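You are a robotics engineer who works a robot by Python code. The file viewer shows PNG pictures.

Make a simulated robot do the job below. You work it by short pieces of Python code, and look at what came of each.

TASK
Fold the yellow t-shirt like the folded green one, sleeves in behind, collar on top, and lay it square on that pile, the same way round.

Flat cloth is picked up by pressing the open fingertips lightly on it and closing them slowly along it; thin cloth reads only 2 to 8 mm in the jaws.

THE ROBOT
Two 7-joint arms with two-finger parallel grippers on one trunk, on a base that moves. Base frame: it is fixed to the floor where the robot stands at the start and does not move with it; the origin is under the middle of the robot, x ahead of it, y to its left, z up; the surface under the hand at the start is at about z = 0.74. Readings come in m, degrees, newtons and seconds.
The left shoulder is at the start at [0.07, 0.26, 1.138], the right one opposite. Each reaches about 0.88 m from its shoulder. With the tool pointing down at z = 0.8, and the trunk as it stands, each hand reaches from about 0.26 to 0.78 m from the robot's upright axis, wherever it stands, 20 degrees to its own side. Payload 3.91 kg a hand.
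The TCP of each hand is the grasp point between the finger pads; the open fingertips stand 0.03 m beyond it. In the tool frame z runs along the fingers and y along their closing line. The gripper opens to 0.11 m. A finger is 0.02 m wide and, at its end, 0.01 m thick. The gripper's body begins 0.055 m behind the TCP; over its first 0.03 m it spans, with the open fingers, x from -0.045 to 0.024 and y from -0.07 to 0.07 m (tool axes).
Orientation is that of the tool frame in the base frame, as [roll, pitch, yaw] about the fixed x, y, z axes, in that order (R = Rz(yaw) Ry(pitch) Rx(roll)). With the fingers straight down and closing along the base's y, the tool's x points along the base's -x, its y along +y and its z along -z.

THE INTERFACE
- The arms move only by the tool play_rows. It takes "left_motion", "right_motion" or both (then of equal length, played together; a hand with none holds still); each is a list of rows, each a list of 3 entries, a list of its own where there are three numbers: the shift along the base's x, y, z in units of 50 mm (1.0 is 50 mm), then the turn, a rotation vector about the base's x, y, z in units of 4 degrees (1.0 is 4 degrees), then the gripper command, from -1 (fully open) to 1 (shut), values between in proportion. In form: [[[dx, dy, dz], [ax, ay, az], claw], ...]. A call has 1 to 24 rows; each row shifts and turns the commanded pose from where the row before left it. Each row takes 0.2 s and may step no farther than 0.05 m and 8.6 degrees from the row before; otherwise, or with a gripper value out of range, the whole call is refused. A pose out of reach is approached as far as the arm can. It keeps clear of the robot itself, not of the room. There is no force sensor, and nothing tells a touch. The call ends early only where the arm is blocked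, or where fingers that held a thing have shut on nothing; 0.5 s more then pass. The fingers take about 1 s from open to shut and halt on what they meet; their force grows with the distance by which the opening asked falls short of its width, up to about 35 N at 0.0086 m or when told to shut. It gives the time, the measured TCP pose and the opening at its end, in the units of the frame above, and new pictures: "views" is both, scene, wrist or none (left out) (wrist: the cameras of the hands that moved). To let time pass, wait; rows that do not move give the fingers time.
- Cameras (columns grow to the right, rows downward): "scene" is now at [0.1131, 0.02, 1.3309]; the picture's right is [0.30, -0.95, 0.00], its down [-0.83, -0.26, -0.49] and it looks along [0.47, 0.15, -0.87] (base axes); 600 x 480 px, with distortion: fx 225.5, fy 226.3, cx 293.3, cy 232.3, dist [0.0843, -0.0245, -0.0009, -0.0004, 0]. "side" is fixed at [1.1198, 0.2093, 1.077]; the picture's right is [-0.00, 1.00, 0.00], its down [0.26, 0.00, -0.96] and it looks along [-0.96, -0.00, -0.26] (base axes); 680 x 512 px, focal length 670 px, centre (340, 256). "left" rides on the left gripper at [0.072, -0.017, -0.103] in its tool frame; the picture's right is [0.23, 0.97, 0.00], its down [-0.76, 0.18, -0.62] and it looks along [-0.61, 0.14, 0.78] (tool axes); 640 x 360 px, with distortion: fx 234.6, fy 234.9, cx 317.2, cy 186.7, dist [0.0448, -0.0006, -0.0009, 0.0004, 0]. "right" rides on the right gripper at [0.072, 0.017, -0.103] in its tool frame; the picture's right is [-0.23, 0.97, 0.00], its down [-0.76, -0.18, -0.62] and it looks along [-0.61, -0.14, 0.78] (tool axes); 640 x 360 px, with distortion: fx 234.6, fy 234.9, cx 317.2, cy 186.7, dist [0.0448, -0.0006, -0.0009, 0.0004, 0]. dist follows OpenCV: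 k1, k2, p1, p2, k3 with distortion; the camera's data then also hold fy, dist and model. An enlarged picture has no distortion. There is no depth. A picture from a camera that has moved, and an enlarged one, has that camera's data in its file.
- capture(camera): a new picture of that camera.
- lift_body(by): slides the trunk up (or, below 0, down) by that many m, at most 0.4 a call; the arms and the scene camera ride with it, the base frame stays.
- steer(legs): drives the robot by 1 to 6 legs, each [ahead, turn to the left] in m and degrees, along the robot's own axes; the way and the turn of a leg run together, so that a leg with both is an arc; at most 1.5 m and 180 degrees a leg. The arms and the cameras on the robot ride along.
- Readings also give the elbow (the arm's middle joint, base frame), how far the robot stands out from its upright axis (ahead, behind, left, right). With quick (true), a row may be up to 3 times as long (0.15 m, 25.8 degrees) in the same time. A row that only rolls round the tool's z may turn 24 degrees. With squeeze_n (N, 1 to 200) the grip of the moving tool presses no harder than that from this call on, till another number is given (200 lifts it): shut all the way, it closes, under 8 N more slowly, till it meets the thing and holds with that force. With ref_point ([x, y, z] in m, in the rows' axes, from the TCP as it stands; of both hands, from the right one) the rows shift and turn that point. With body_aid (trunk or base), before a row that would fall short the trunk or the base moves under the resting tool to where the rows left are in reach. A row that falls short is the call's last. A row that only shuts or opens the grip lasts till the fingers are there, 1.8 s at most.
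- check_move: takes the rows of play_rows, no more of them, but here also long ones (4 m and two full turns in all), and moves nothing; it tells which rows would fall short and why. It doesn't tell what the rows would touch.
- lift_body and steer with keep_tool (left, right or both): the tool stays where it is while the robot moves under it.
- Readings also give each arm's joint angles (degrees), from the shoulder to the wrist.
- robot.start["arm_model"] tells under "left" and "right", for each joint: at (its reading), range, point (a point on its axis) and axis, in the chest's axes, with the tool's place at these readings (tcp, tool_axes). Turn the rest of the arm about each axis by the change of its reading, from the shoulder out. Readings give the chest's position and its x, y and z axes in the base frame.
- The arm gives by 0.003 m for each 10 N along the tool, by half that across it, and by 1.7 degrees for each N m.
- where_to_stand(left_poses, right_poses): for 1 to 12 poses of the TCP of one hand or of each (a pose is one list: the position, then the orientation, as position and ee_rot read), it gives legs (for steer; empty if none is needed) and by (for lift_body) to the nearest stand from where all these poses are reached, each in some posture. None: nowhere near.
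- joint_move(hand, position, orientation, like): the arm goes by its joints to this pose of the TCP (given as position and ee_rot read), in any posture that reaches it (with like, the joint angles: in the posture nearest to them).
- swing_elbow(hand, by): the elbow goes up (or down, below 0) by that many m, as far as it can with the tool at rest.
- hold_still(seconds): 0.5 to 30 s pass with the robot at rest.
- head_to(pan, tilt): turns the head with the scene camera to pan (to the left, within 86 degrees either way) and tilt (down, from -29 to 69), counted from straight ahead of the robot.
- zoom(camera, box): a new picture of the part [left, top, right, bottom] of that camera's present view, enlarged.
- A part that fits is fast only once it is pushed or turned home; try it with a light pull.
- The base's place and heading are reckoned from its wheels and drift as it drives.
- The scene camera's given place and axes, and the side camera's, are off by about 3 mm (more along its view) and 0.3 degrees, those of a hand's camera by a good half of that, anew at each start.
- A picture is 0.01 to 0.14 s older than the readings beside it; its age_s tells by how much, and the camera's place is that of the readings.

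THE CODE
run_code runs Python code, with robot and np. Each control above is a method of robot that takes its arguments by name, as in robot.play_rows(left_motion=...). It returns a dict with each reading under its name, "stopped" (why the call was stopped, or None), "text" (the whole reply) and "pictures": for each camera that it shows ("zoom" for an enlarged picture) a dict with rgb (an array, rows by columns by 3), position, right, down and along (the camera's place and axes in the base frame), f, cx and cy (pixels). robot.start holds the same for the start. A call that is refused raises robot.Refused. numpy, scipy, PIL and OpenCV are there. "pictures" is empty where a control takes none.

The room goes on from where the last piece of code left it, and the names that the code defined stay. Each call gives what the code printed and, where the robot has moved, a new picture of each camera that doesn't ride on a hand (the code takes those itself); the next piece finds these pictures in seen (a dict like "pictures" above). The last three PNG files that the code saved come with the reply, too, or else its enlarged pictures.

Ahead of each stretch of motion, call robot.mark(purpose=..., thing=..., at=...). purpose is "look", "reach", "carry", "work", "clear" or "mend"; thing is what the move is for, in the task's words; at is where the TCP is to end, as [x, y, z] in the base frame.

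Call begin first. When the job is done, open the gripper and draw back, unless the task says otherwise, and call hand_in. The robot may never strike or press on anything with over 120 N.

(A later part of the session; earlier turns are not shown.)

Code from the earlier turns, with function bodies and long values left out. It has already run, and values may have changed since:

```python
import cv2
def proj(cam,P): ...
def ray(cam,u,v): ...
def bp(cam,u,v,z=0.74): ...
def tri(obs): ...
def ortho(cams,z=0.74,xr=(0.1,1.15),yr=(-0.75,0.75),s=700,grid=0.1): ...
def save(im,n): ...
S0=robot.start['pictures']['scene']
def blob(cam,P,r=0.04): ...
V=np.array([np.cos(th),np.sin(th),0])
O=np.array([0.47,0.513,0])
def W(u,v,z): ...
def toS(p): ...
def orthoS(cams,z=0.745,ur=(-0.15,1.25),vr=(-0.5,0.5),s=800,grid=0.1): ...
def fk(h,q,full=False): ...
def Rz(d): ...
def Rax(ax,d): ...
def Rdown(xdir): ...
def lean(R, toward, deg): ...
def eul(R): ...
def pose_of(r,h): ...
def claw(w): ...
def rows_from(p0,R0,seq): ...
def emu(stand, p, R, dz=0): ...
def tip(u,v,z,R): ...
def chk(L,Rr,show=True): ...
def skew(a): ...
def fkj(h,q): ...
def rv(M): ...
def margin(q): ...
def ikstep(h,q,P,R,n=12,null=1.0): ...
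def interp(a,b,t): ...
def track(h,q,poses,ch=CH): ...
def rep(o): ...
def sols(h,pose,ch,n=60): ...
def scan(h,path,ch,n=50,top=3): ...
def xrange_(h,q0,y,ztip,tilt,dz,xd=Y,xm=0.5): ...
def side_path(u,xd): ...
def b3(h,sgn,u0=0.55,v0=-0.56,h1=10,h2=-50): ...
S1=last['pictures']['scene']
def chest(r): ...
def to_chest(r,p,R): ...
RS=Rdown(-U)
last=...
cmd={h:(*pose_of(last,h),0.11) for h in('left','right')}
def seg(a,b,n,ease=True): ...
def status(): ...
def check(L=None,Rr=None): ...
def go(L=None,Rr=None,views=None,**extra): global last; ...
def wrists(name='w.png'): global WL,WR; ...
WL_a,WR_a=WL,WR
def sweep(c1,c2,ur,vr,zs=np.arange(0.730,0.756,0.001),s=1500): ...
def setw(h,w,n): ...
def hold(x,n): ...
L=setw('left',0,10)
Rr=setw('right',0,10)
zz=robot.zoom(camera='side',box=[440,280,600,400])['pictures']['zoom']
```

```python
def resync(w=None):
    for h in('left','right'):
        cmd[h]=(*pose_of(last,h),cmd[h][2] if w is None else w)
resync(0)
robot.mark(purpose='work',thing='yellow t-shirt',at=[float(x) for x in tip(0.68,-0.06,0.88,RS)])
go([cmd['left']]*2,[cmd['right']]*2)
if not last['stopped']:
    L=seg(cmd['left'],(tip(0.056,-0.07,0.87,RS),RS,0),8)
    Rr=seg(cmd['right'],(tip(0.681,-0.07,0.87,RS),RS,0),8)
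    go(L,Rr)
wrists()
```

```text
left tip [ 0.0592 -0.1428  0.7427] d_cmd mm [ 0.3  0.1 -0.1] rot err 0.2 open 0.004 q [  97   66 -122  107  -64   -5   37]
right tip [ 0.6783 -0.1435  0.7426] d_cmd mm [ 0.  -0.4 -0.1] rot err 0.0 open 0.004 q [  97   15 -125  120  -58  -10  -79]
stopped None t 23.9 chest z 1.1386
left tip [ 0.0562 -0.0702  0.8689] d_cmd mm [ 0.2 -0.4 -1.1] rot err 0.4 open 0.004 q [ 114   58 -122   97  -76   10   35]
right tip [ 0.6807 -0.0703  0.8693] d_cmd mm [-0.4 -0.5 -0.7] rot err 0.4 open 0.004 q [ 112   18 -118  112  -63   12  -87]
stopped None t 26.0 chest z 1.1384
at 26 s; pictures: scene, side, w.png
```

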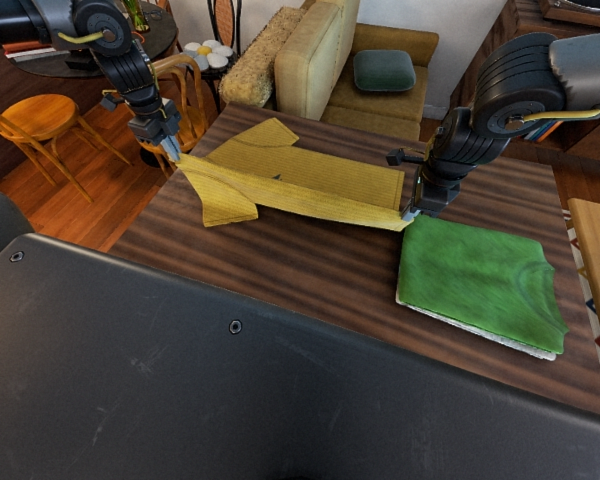

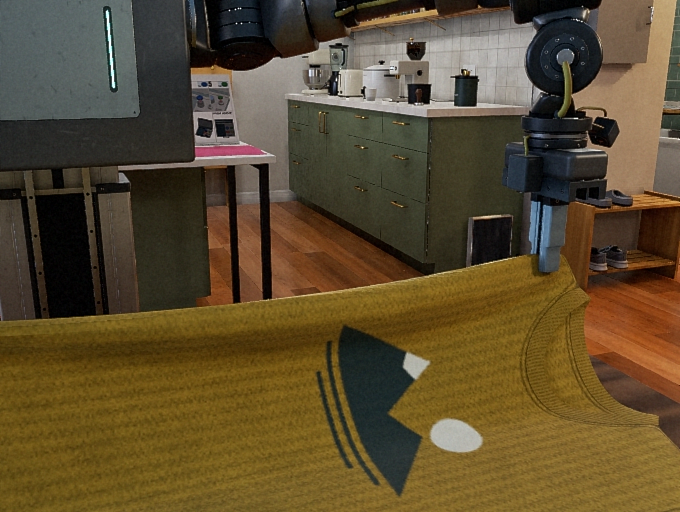

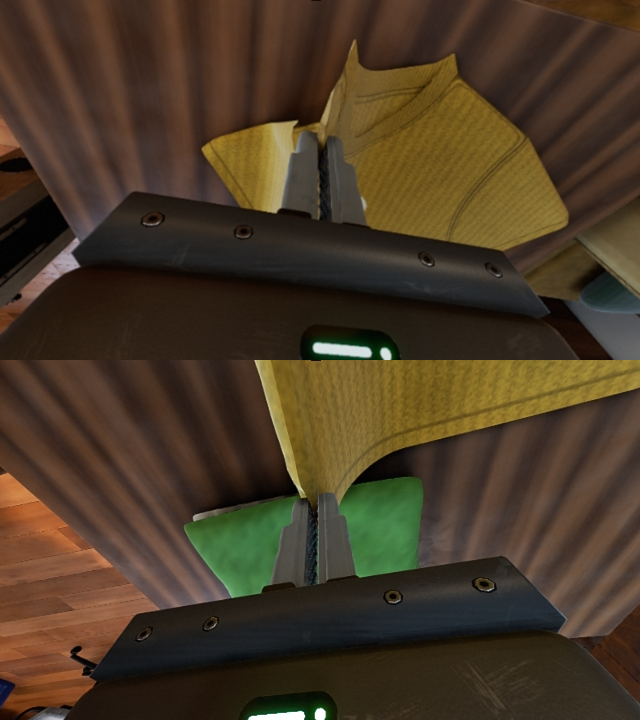

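```python
def overlay(cam,pts,name,col=(255,0,0)):
    im=cam['rgb'].copy()
    for u_,v_ in proj(cam,np.array(pts)):
        if abs(u_)<5000:cv2.circle(im,(int(round(u_)),int(round(v_))),2,col,-1)
    save(im,name)
def on_plane_v(cam,u,v,v0):
    d=ray(cam,u,v);t=(v0-(cam['position']-O)@V)/(d@V);return toS(cam['position']+t*d)
for px in((525,256),(400,281),(300,297),(200,308),(100,316),(0,321)): print(np.round(on_plane_v(seen['side'],*px,-0.074),3))
Rt=lean(RS,V,12)
L=seg(cmd['left'],(tip(0.053,0.075,0.995,Rt),Rt,0),9)
Rr=seg(cmd['right'],(tip(0.684,0.075,0.995,Rt),Rt,0),9)
print(check(L,Rr))
robot.mark(purpose='work',thing='yellow t-shirt',at=[float(x) for x in Rr[-1][0]])
go(L,Rr)
wrists()
zz=robot.zoom(camera='scene',box=[150,60,450,300])['pictures']['zoom'];save(zz['rgb'],'a.png')
```

```text
[ 0.086 -0.074  0.888]
[ 0.234 -0.074  0.877]
[ 0.338 -0.074  0.874]
[ 0.431 -0.074  0.875]
[ 0.515 -0.074  0.879]
[ 0.59  -0.074  0.885]
every row is in reach
left tip [0.0528 0.0745 0.9941] d_cmd mm [-0.3 -0.6 -0.9] rot err 0.2 open 0.004 q [ 121   42 -126   66  -74   22   22]
right tip [0.6839 0.0751 0.9943] d_cmd mm [-0.   0.1 -0.7] rot err 0.3 open 0.004 q [ 122   13 -122   85  -65   22 -108]
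stopped None t 28.9 chest z 1.1383
at 29 s; pictures: scene, side, w.png, a.png
```

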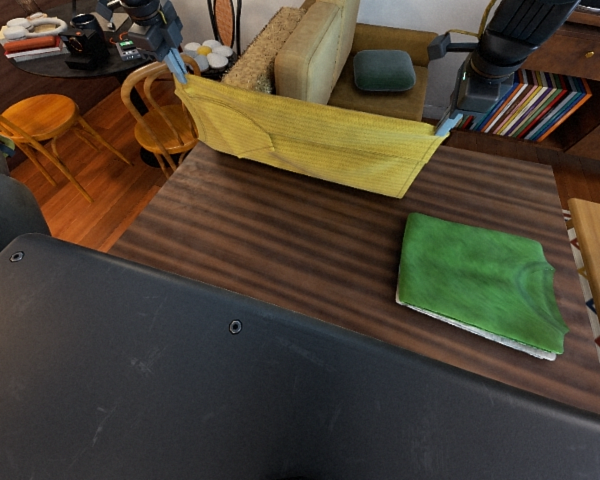

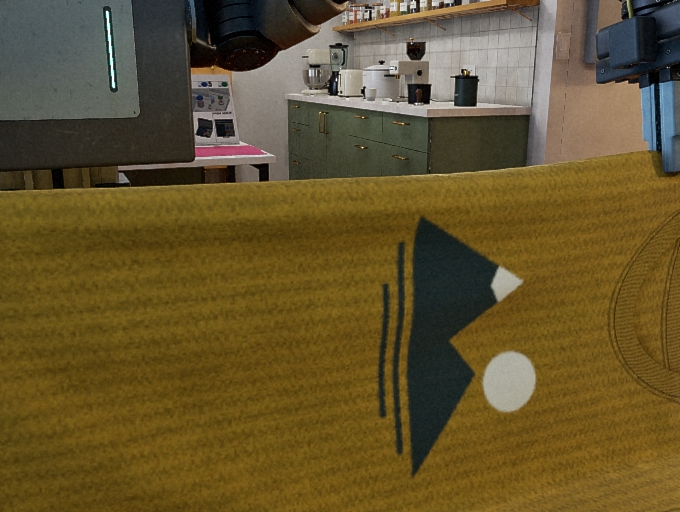

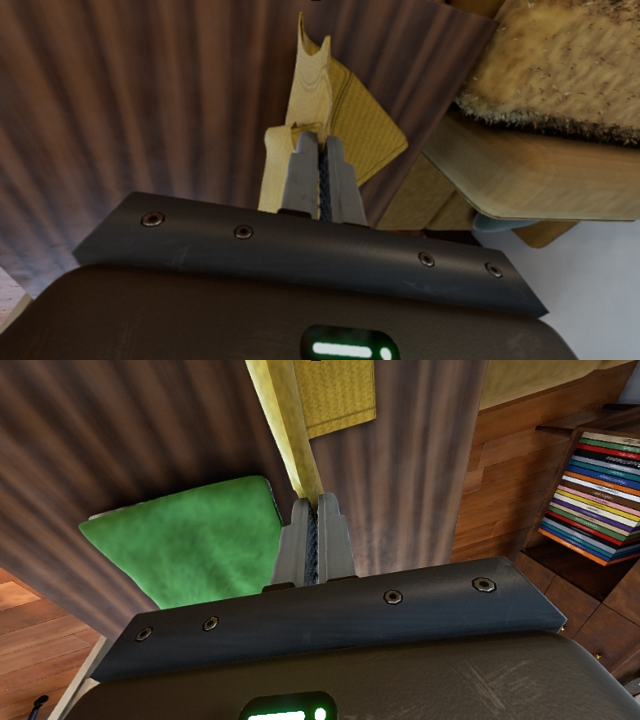

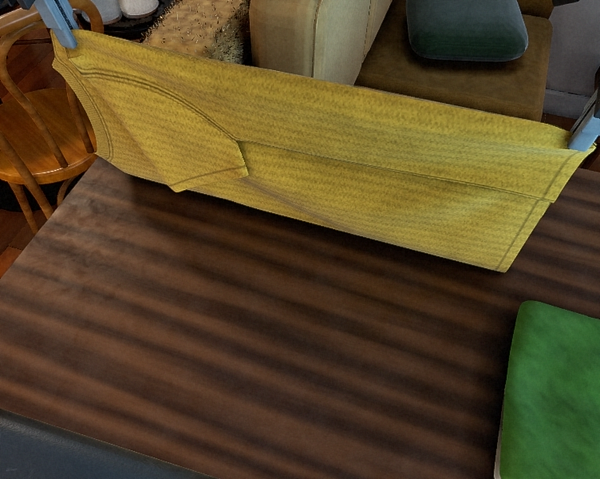

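```python
print('sleeve tip',np.round(on_plane_v(zz,177,191,0.055),3),'hem corner',np.round(on_plane_v(zz,555,203,0.06),3))
def path(h,u,pts,R,step=0.025,w=0):
    # pts: list of (v,z[,R]); even spacing along a polyline from the present command
    o=[];cur=cmd[h]
    for pt in pts:
        Rn=pt[2] if len(pt)>2 else R
        b=(tip(u,pt[0],pt[1],Rn),Rn,w);n=pt[3] if len(pt)>3 else int(np.ceil(np.linalg.norm(b[0]-cur[0])/step))
        o+=seg(cur,b,n,ease=False);cur=b
    return o
pts=[(0.068,0.988,Rt,1),(-0.045,0.878,Rt,7),(-0.165,0.772,Rt,8),(-0.192,0.752,Rt,3)]
L=path('left',0.053,pts,Rt);Rr=path('right',0.684,pts,Rt)
print(check(L,Rr))
robot.mark(purpose='work',thing='yellow t-shirt',at=[float(x) for x in Rr[-1][0]])
go(L,Rr)
wrists()
zz=robot.zoom(camera='scene',box=[140,90,440,330])['pictures']['zoom'];save(zz['rgb'],'a.png')
save(orthoS([zz],ur=(-0.1,0.9),vr=(-0.35,0.4),s=1000),'o1.png')
```

```text
sleeve tip [0.164 0.055 0.787] hem corner [0.694 0.06  0.923]
every row is in reach
left tip [ 0.0533 -0.192   0.7512] d_cmd mm [ 0.2 -0.1 -0.8] rot err 0.2 open 0.004 q [  98   82 -123  123  -57  -20   34]
right tip [ 0.6841 -0.1924  0.7518] d_cmd mm [ 0.2 -0.4 -0.2] rot err 0.3 open 0.004 q [  97    7 -129  137  -64  -32  -54]
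stopped None t 34.8 chest z 1.1395
at 35 s; pictures: scene, side, w.png, a.png, o1.png
```

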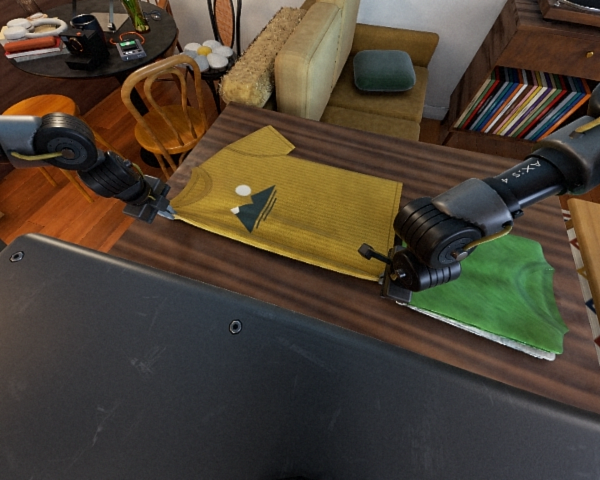

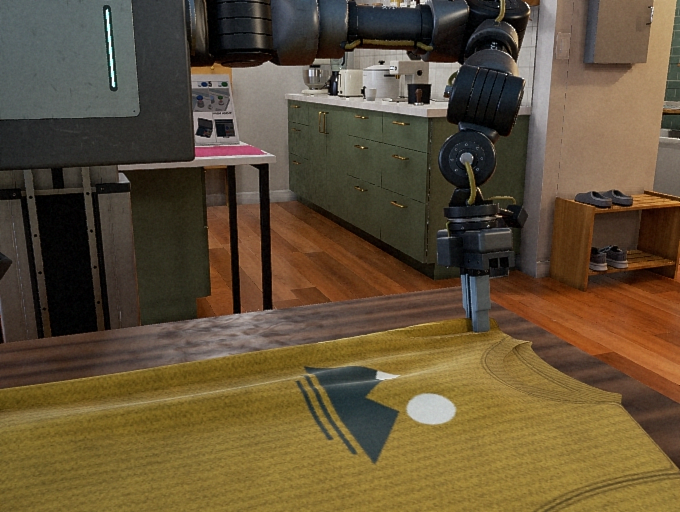

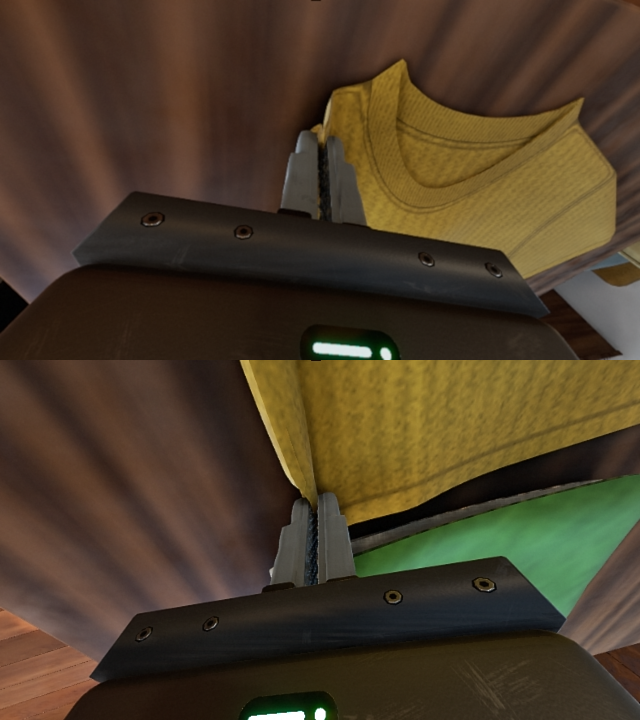

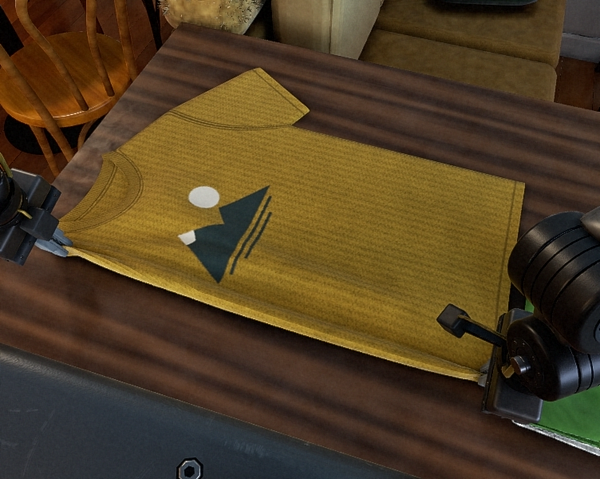

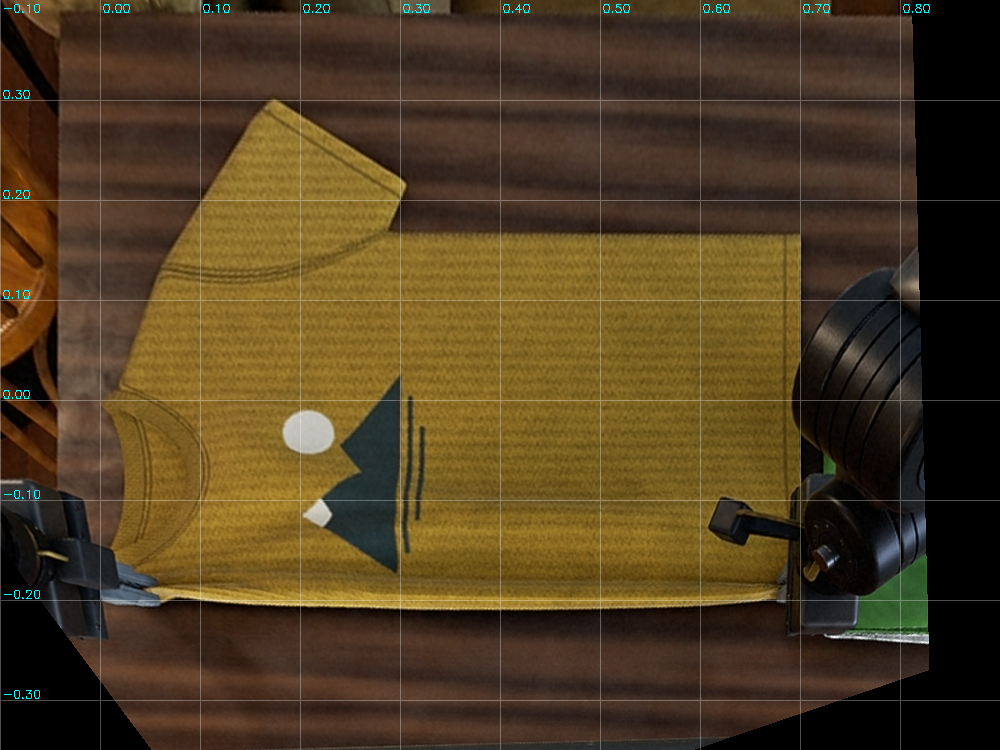

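```python
def chain(h,wps):
    # wps: (u,v,z,R,w,n)
    o=[];cur=cmd[h]
    for u,v,z,R,w,n in wps:
        b=(tip(u,v,z,R),R,w);o+=seg(cur,b,n,ease=False);cur=b
    return o
R6=lean(RS,V,6)
def rel(u): return [(u,-0.208,0.753,R6,0.03,4),(u,-0.218,0.775,RS,0.04,2),(u,-0.205,0.81,RS,0.05,2)]
L=chain('left',rel(0.054));Rr=chain('right',rel(0.683))
print(check(L,Rr))
robot.mark(purpose='clear',thing='yellow t-shirt',at=[float(x) for x in Rr[-1][0]])
go(L,Rr)
def over(u): return [(u,-0.17,0.82,RS,0.055,1),(u,0.02,0.815,RS,0.055,5),(u,0.05,0.80,RS,0.055,1),(u,0.059,0.78,RS,0.055,2)]
L=chain('left',over(0.058));Rr=chain('right',over(0.68))
print(check(L,Rr))
robot.mark(purpose='reach',thing='yellow t-shirt',at=[float(x) for x in Rr[-1][0]])
go(L,Rr)
wrists()
zz=robot.zoom(camera='scene',box=[140,90,440,330])['pictures']['zoom'];save(zz['rgb'],'a.png')
save(orthoS([zz],ur=(-0.1,0.9),vr=(-0.35,0.4),s=1000),'o1.png')
```

```text
every row is in reach
left tip [ 0.0546 -0.2056  0.8102] d_cmd mm [ 0.5 -0.7  0.2] rot err 0.1 open 0.05 q [ 107   77 -118  122  -78   -3   43]
right tip [ 0.6836 -0.2056  0.8105] d_cmd mm [ 0.6 -0.5  0.5] rot err 0.2 open 0.05 q [ 106   14 -122  137  -59   -8  -62]
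stopped None t 36.9 chest z 1.1382
every row is in reach
left tip [0.0577 0.0582 0.7798] d_cmd mm [-0.4 -0.8 -0.2] rot err 0.1 open 0.055 q [  94   36 -124   52  -67   22   19]
right tip [0.6806 0.0589 0.7799] d_cmd mm [ 0.6 -0.1 -0.1] rot err 0.1 open 0.055 q [  99    9 -126   73  -58   18 -112]
stopped None t 39.3 chest z 1.1387
at 39 s; pictures: scene, side, w.png, a.png, o1.png
```

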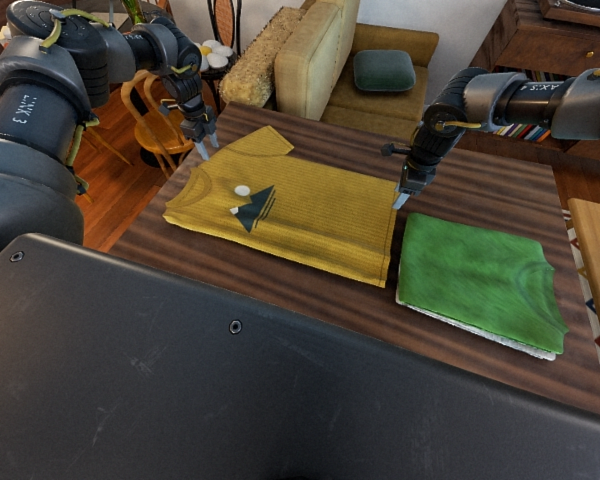

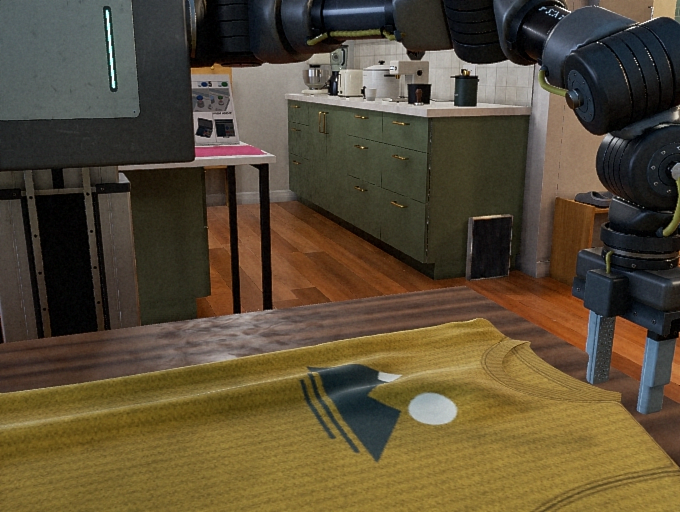

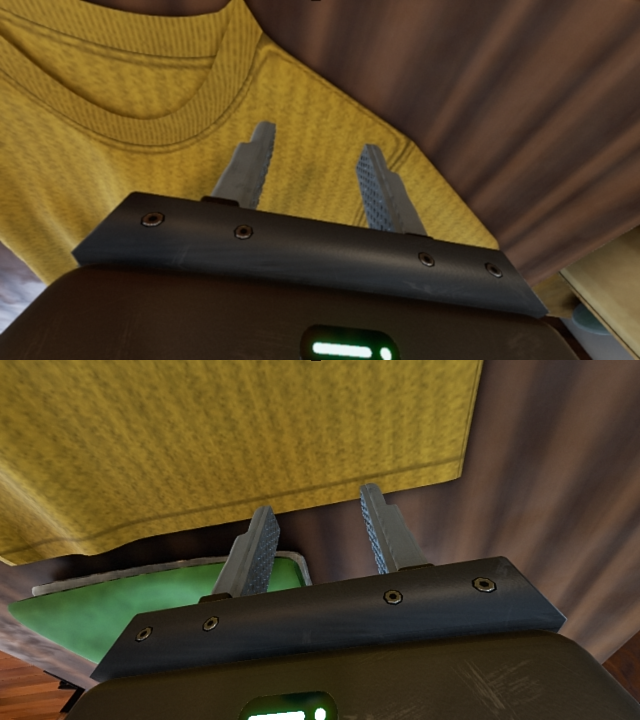

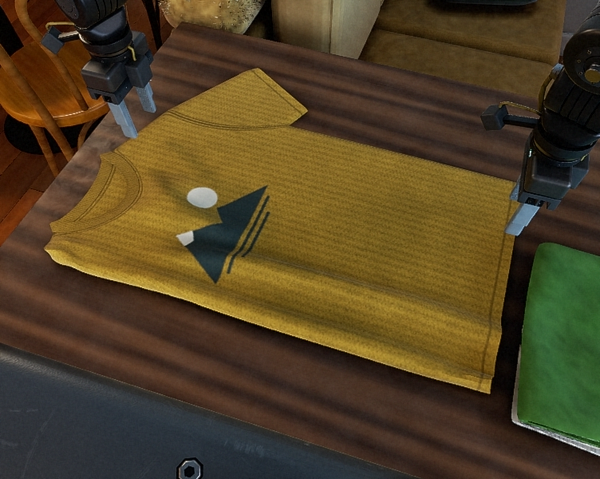

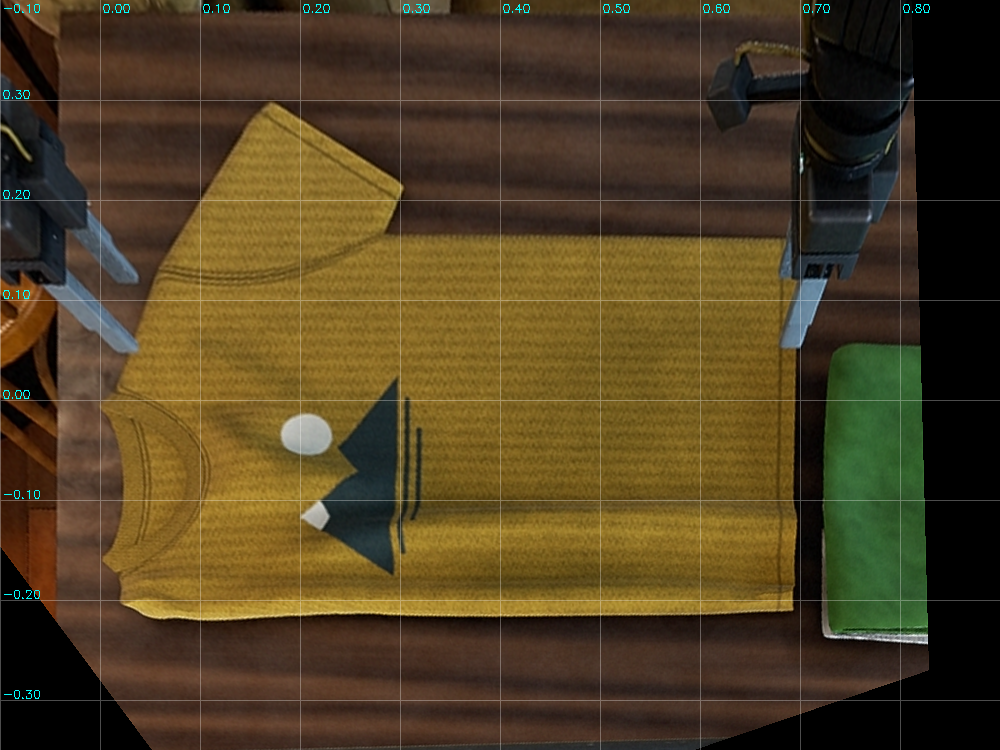

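```python
a=robot.zoom(camera='side', box=[240,300,560,480])['pictures']['zoom']
b=robot.zoom(camera='right', box=[0,130,200,260])['pictures']['zoom']
c=robot.zoom(camera='scene', box=[330,220,430,300])['pictures']['zoom']
save(a['rgb'],'a.png');save(b['rgb'],'b.png');save(c['rgb'],'c.png')
for nm,ur,vr in (('sun',(0.17,0.24),(-0.07,0.0)),('peak',(0.2,0.25),(-0.135,-0.10)),('lines',(0.29,0.33),(-0.135,-0.105)),('lines2',(0.28,0.33),(-0.08,-0.02)),('corner',(0.27,0.31),(-0.18,-0.15))):
    print(nm,sweep(zz,a,ur,vr,zs=np.arange(0.736,0.775,0.001)))
```

```text
sun (np.float64(0.747), 0.35)
peak (np.float64(0.751), 0.6)
lines (np.float64(0.763), 0.69)
lines2 (np.float64(0.736), 0.82)
corner (np.float64(0.752), 0.25)
at 39 s; pictures: a.png, b.png, c.png
```

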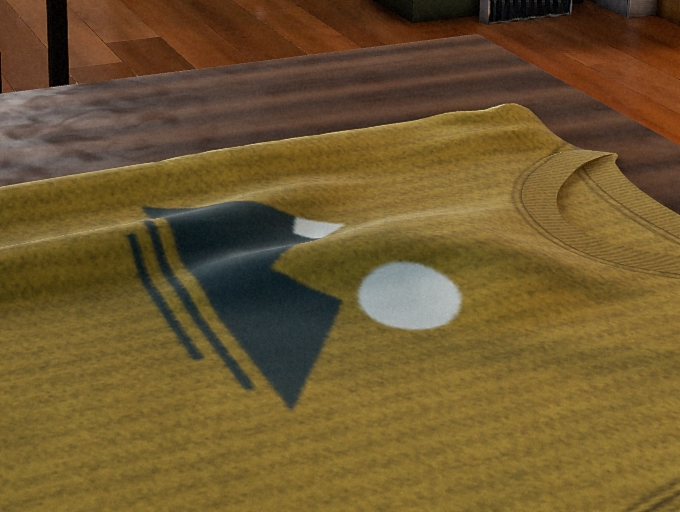

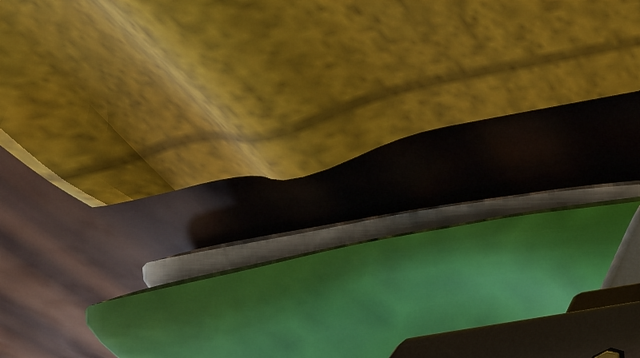

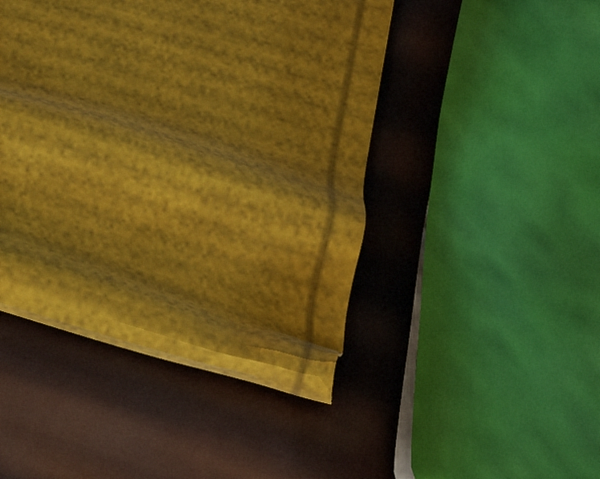

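```python
robot.mark(purpose='reach',thing='yellow t-shirt',at=[float(x) for x in tip(0.676,0.060,0.739,RS)])
L=seg(cmd['left'],(tip(0.057,0.060,0.739,RS),RS,0.055),5)
Rr=seg(cmd['right'],(tip(0.676,0.060,0.739,RS),RS,0.055),5)
go(L,Rr)
robot.mark(purpose='work',thing='yellow t-shirt',at=[float(x) for x in tip(0.676,0.037,0.739,RS)])
L=chain('left',[(0.057,0.038,0.739,RS,0.008,12),(0.057,0.037,0.739,RS,0,1)])
Rr=chain('right',[(0.676,0.038,0.739,RS,0.008,12),(0.676,0.037,0.739,RS,0,1)])
go(L+hold(L,1),Rr+hold(Rr,1))
wrists()
zz=robot.zoom(camera='scene',box=[140,90,440,330])['pictures']['zoom']
save(orthoS([zz],ur=(-0.1,0.9),vr=(-0.35,0.4),s=1000),'o1.png')
```

```text
left tip [0.0571 0.0596 0.7423] d_cmd mm [ 0.1 -0.4  3.3] rot err 0.1 open 0.0548 q [  90   34 -124   47  -63   22   18]
right tip [0.6771 0.0594 0.742 ] d_cmd mm [ 1.1 -0.7  3. ] rot err 0.1 open 0.055 q [  95    7 -128   69  -56   17 -113]
stopped None t 40.7 chest z 1.139
left tip [0.0583 0.0383 0.7424] d_cmd mm [1.4 1.2 3.4] rot err 0.2 open 0.0043 q [  91   39 -121   58  -64   16   21]
right tip [0.6767 0.0373 0.7422] d_cmd mm [0.8 0.2 3.2] rot err 0.3 open 0.0035 q [  95   10 -126   76  -56   13 -110]
stopped None t 44.1 chest z 1.1387
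at 44 s; pictures: scene, side, w.png, o1.png
```

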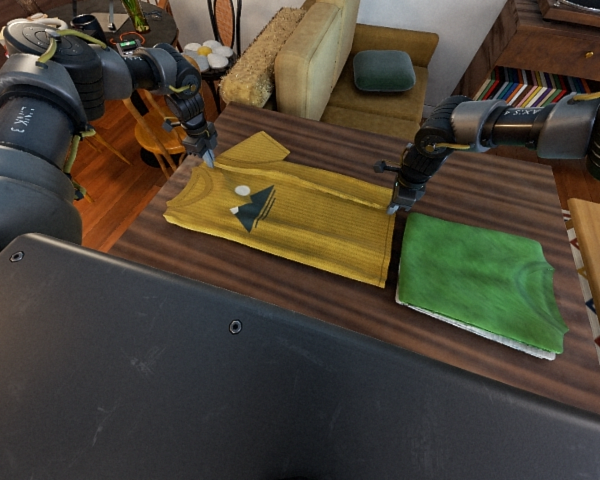

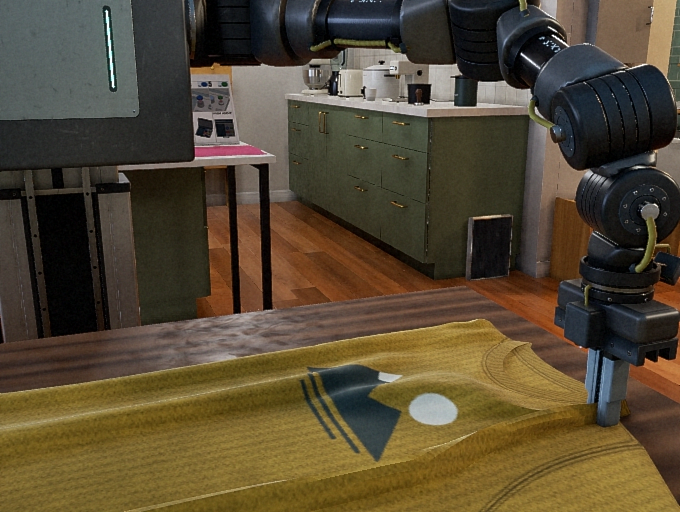

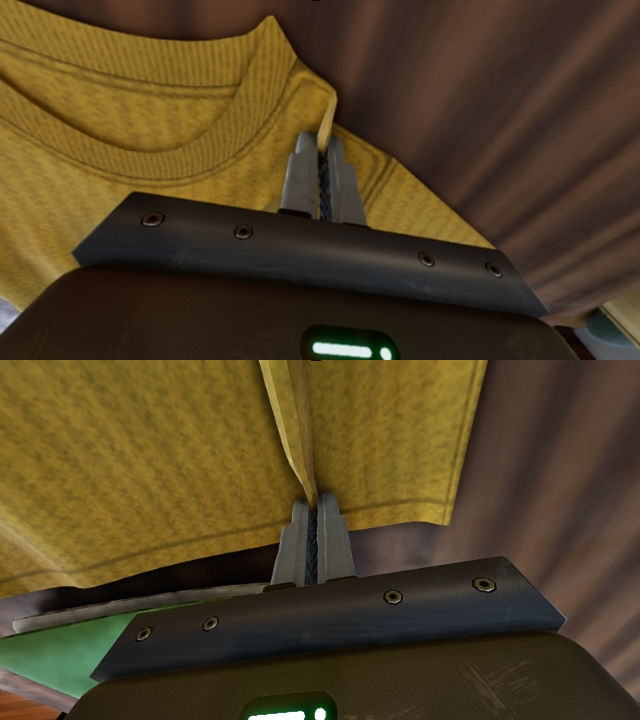

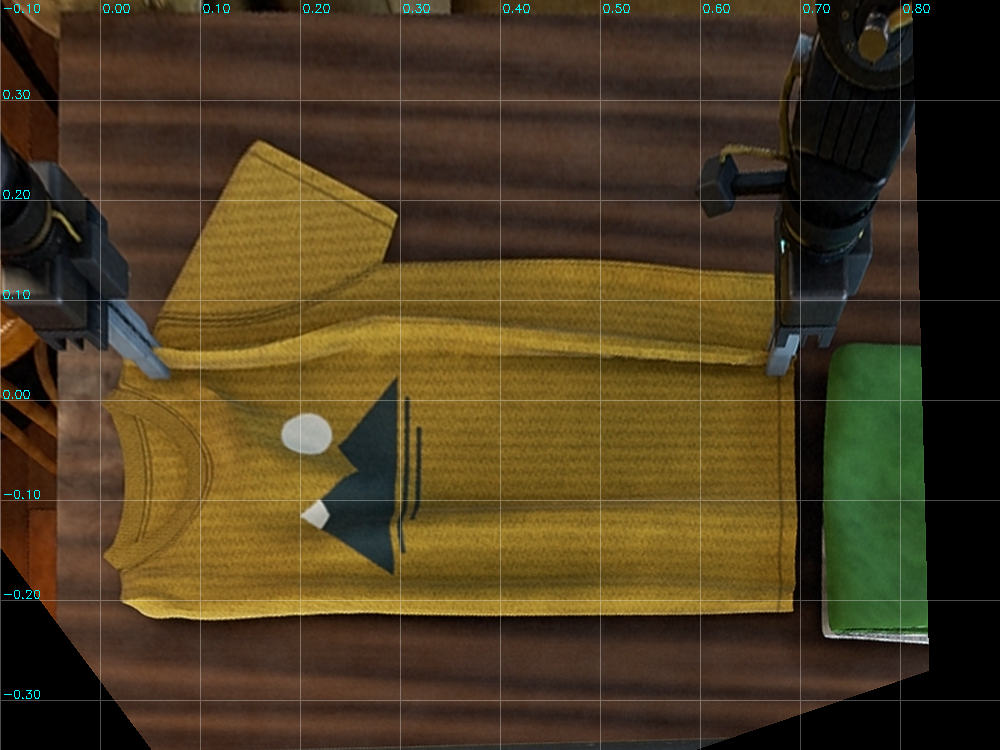

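```python
def both(wps,uL,uR):
    return (chain('left',[(uL[i] if isinstance(uL,list) else uL,*w) for i,w in enumerate(wps)]),
            chain('right',[(uR[i] if isinstance(uR,list) else uR,*w) for i,w in enumerate(wps)]))
for tl in(0,-8):
    Rt=lean(RS,V,tl)
    wps=[(0.036,0.755,RS,0,1),(0.020,0.792,RS,0,2),(-0.012,0.842,RS,0,3),(-0.048,0.892,RS,0,3),(-0.088,0.940,lean(RS,V,tl/2),0,3),(-0.125,0.961,Rt,0,2),(-0.16,0.964,Rt,0,3)]
    L,Rr=both(wps,[0.057,0.055,0.053,0.052,0.052,0.052,0.052],[0.676,0.678,0.680,0.681,0.681,0.681,0.681])
    t_=check(L,Rr);print(tl,t_)
    if t_.startswith('every'):break
if t_.startswith('every'):
    robot.mark(purpose='work',thing='yellow t-shirt',at=[float(x) for x in Rr[-1][0]])
    go(L,Rr)
    wrists()
```

```text
0 every row is in reach
left tip [ 0.0523 -0.1613  0.9641] d_cmd mm [ 0.3 -1.3  0.1] rot err 0.0 open 0.0043 q [ 145   65 -138  116  -84   20   42]
right tip [ 0.6823 -0.1611  0.9638] d_cmd mm [ 1.4 -1.  -0.2] rot err 0.3 open 0.0035 q [ 124   23 -106  132  -67   21  -70]
stopped None t 48.6 chest z 1.1382
at 49 s; pictures: scene, side, w.png
```

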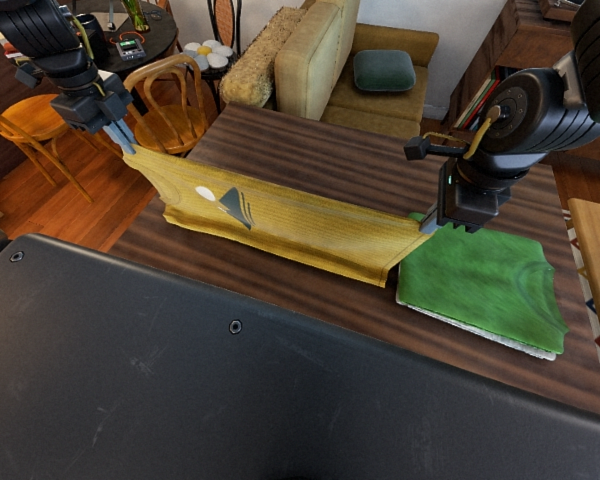

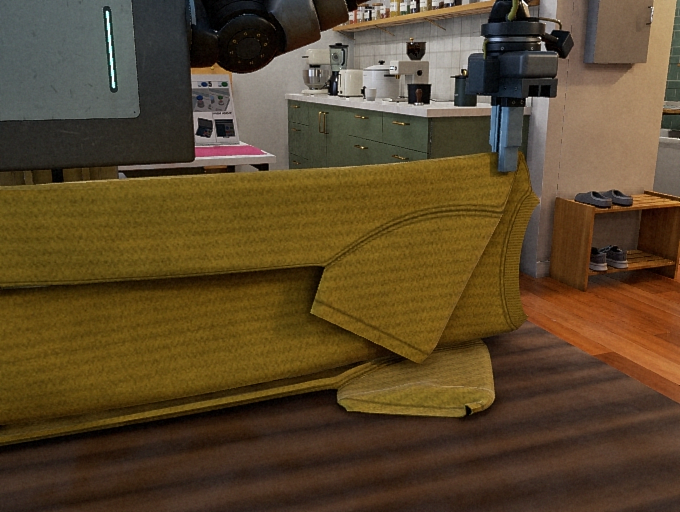

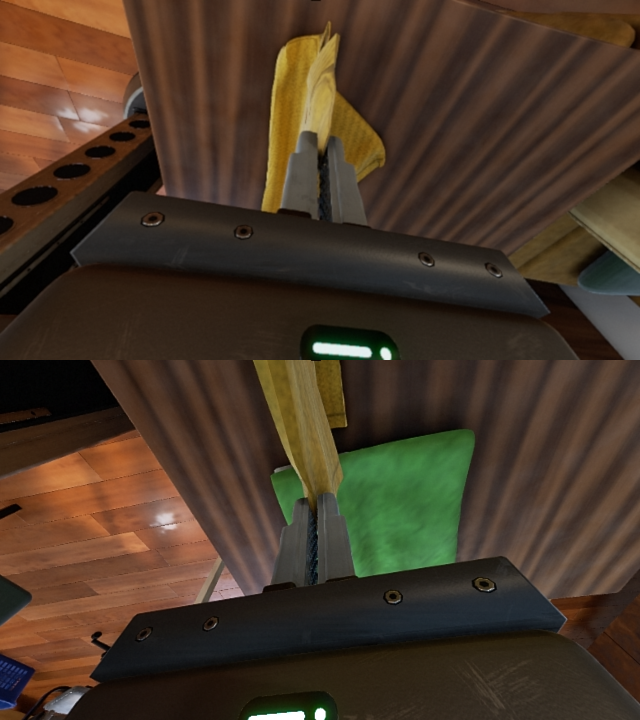

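```python
a=robot.zoom(camera='side', box=[280,290,540,440])['pictures']['zoom']
b=robot.zoom(camera='side', box=[0,340,200,470])['pictures']['zoom']
c=robot.zoom(camera='right', box=[230,0,400,130])['pictures']['zoom']
save(a['rgb'],'a.png');save(b['rgb'],'b.png');save(c['rgb'],'c.png')
sd=seen['side']
for nm,px in (('sleeve tip',(421,363)),('cuff low',(311,312)),('armpit',(325,266)),('seam',(150,276)),('seam',(0,288)),('crest',(200,174))): print(nm,np.round(on_plane_v(sd,*px,-0.15),3))
for nm,px in (('f1 sleeve',(468,416)),('f1 sleeve',(345,410)),('f1 edge',(200,414)),('f1 edge',(0,446))): print(nm,np.round(toS(bp(sd,*px,0.741)),3))
```

```text
sleeve tip [ 0.165 -0.15   0.746]
cuff low [ 0.301 -0.15   0.828]
armpit [ 0.285 -0.15   0.878]
seam [ 0.465 -0.15   0.887]
seam [ 0.596 -0.15   0.89 ]
crest [ 0.412 -0.15   0.983]
f1 sleeve [ 0.176 -0.028  0.741]
f1 sleeve [ 0.288 -0.085  0.741]
f1 edge [ 0.428 -0.131  0.741]
f1 edge [ 0.613 -0.138  0.741]
at 50 s; pictures: a.png, b.png, c.png
```

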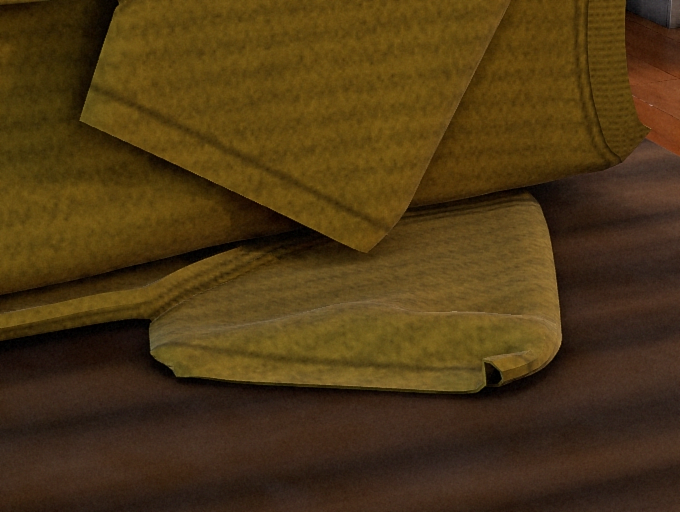

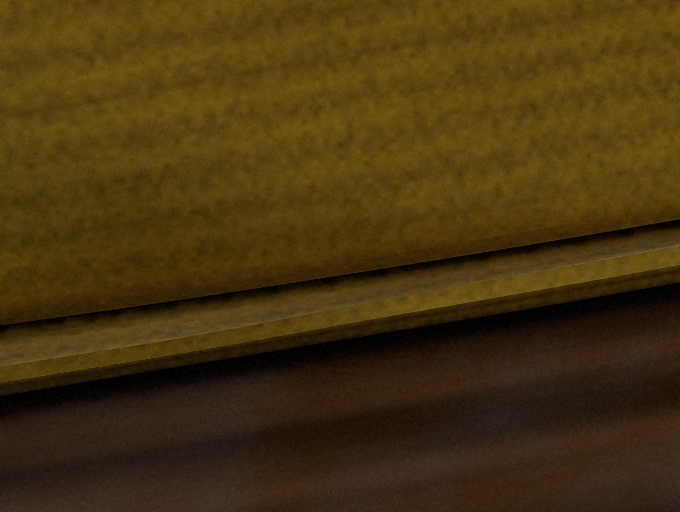

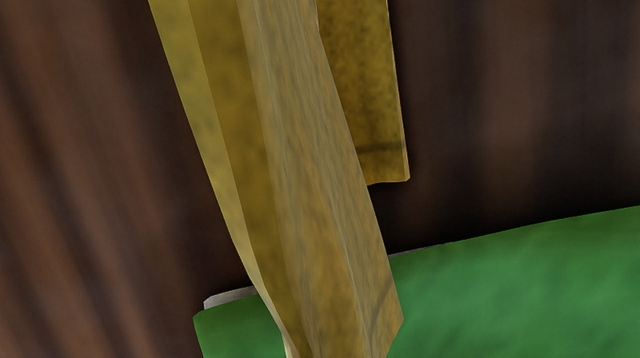

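```python
wps=[(-0.150,0.951,RS,0,1),(-0.125,0.940,RS,0,2),(-0.032,0.812,RS,0,8),(-0.02,0.806,RS,0,1),(0.014,0.802,RS,0,2),(0.040,0.776,RS,0,2),(0.053,0.752,RS,0,3)]
L,Rr=both(wps,0.052,0.681)
t_=check(L,Rr);print(t_)
if t_.startswith('every'):
    robot.mark(purpose='work',thing='yellow t-shirt',at=[float(x) for x in Rr[-1][0]])
    go(L,Rr)
    wrists()
    zz=robot.zoom(camera='scene',box=[140,90,440,330])['pictures']['zoom'];save(zz['rgb'],'a.png')
    save(orthoS([zz],z=0.748,ur=(-0.1,0.9),vr=(-0.35,0.25),s=1000),'o1.png')
```

```text
every row is in reach
left tip [0.0525 0.052  0.7523] d_cmd mm [ 0.5 -1.   0.3] rot err 0.1 open 0.0043 q [  92   36 -126   53  -62   22   20]
right tip [0.6827 0.0516 0.7525] d_cmd mm [ 1.7 -1.3  0.5] rot err 0.1 open 0.0035 q [  96    9 -126   73  -58   15 -113]
stopped None t 54.5 chest z 1.1388
at 55 s; pictures: scene, side, w.png, a.png, o1.png
```

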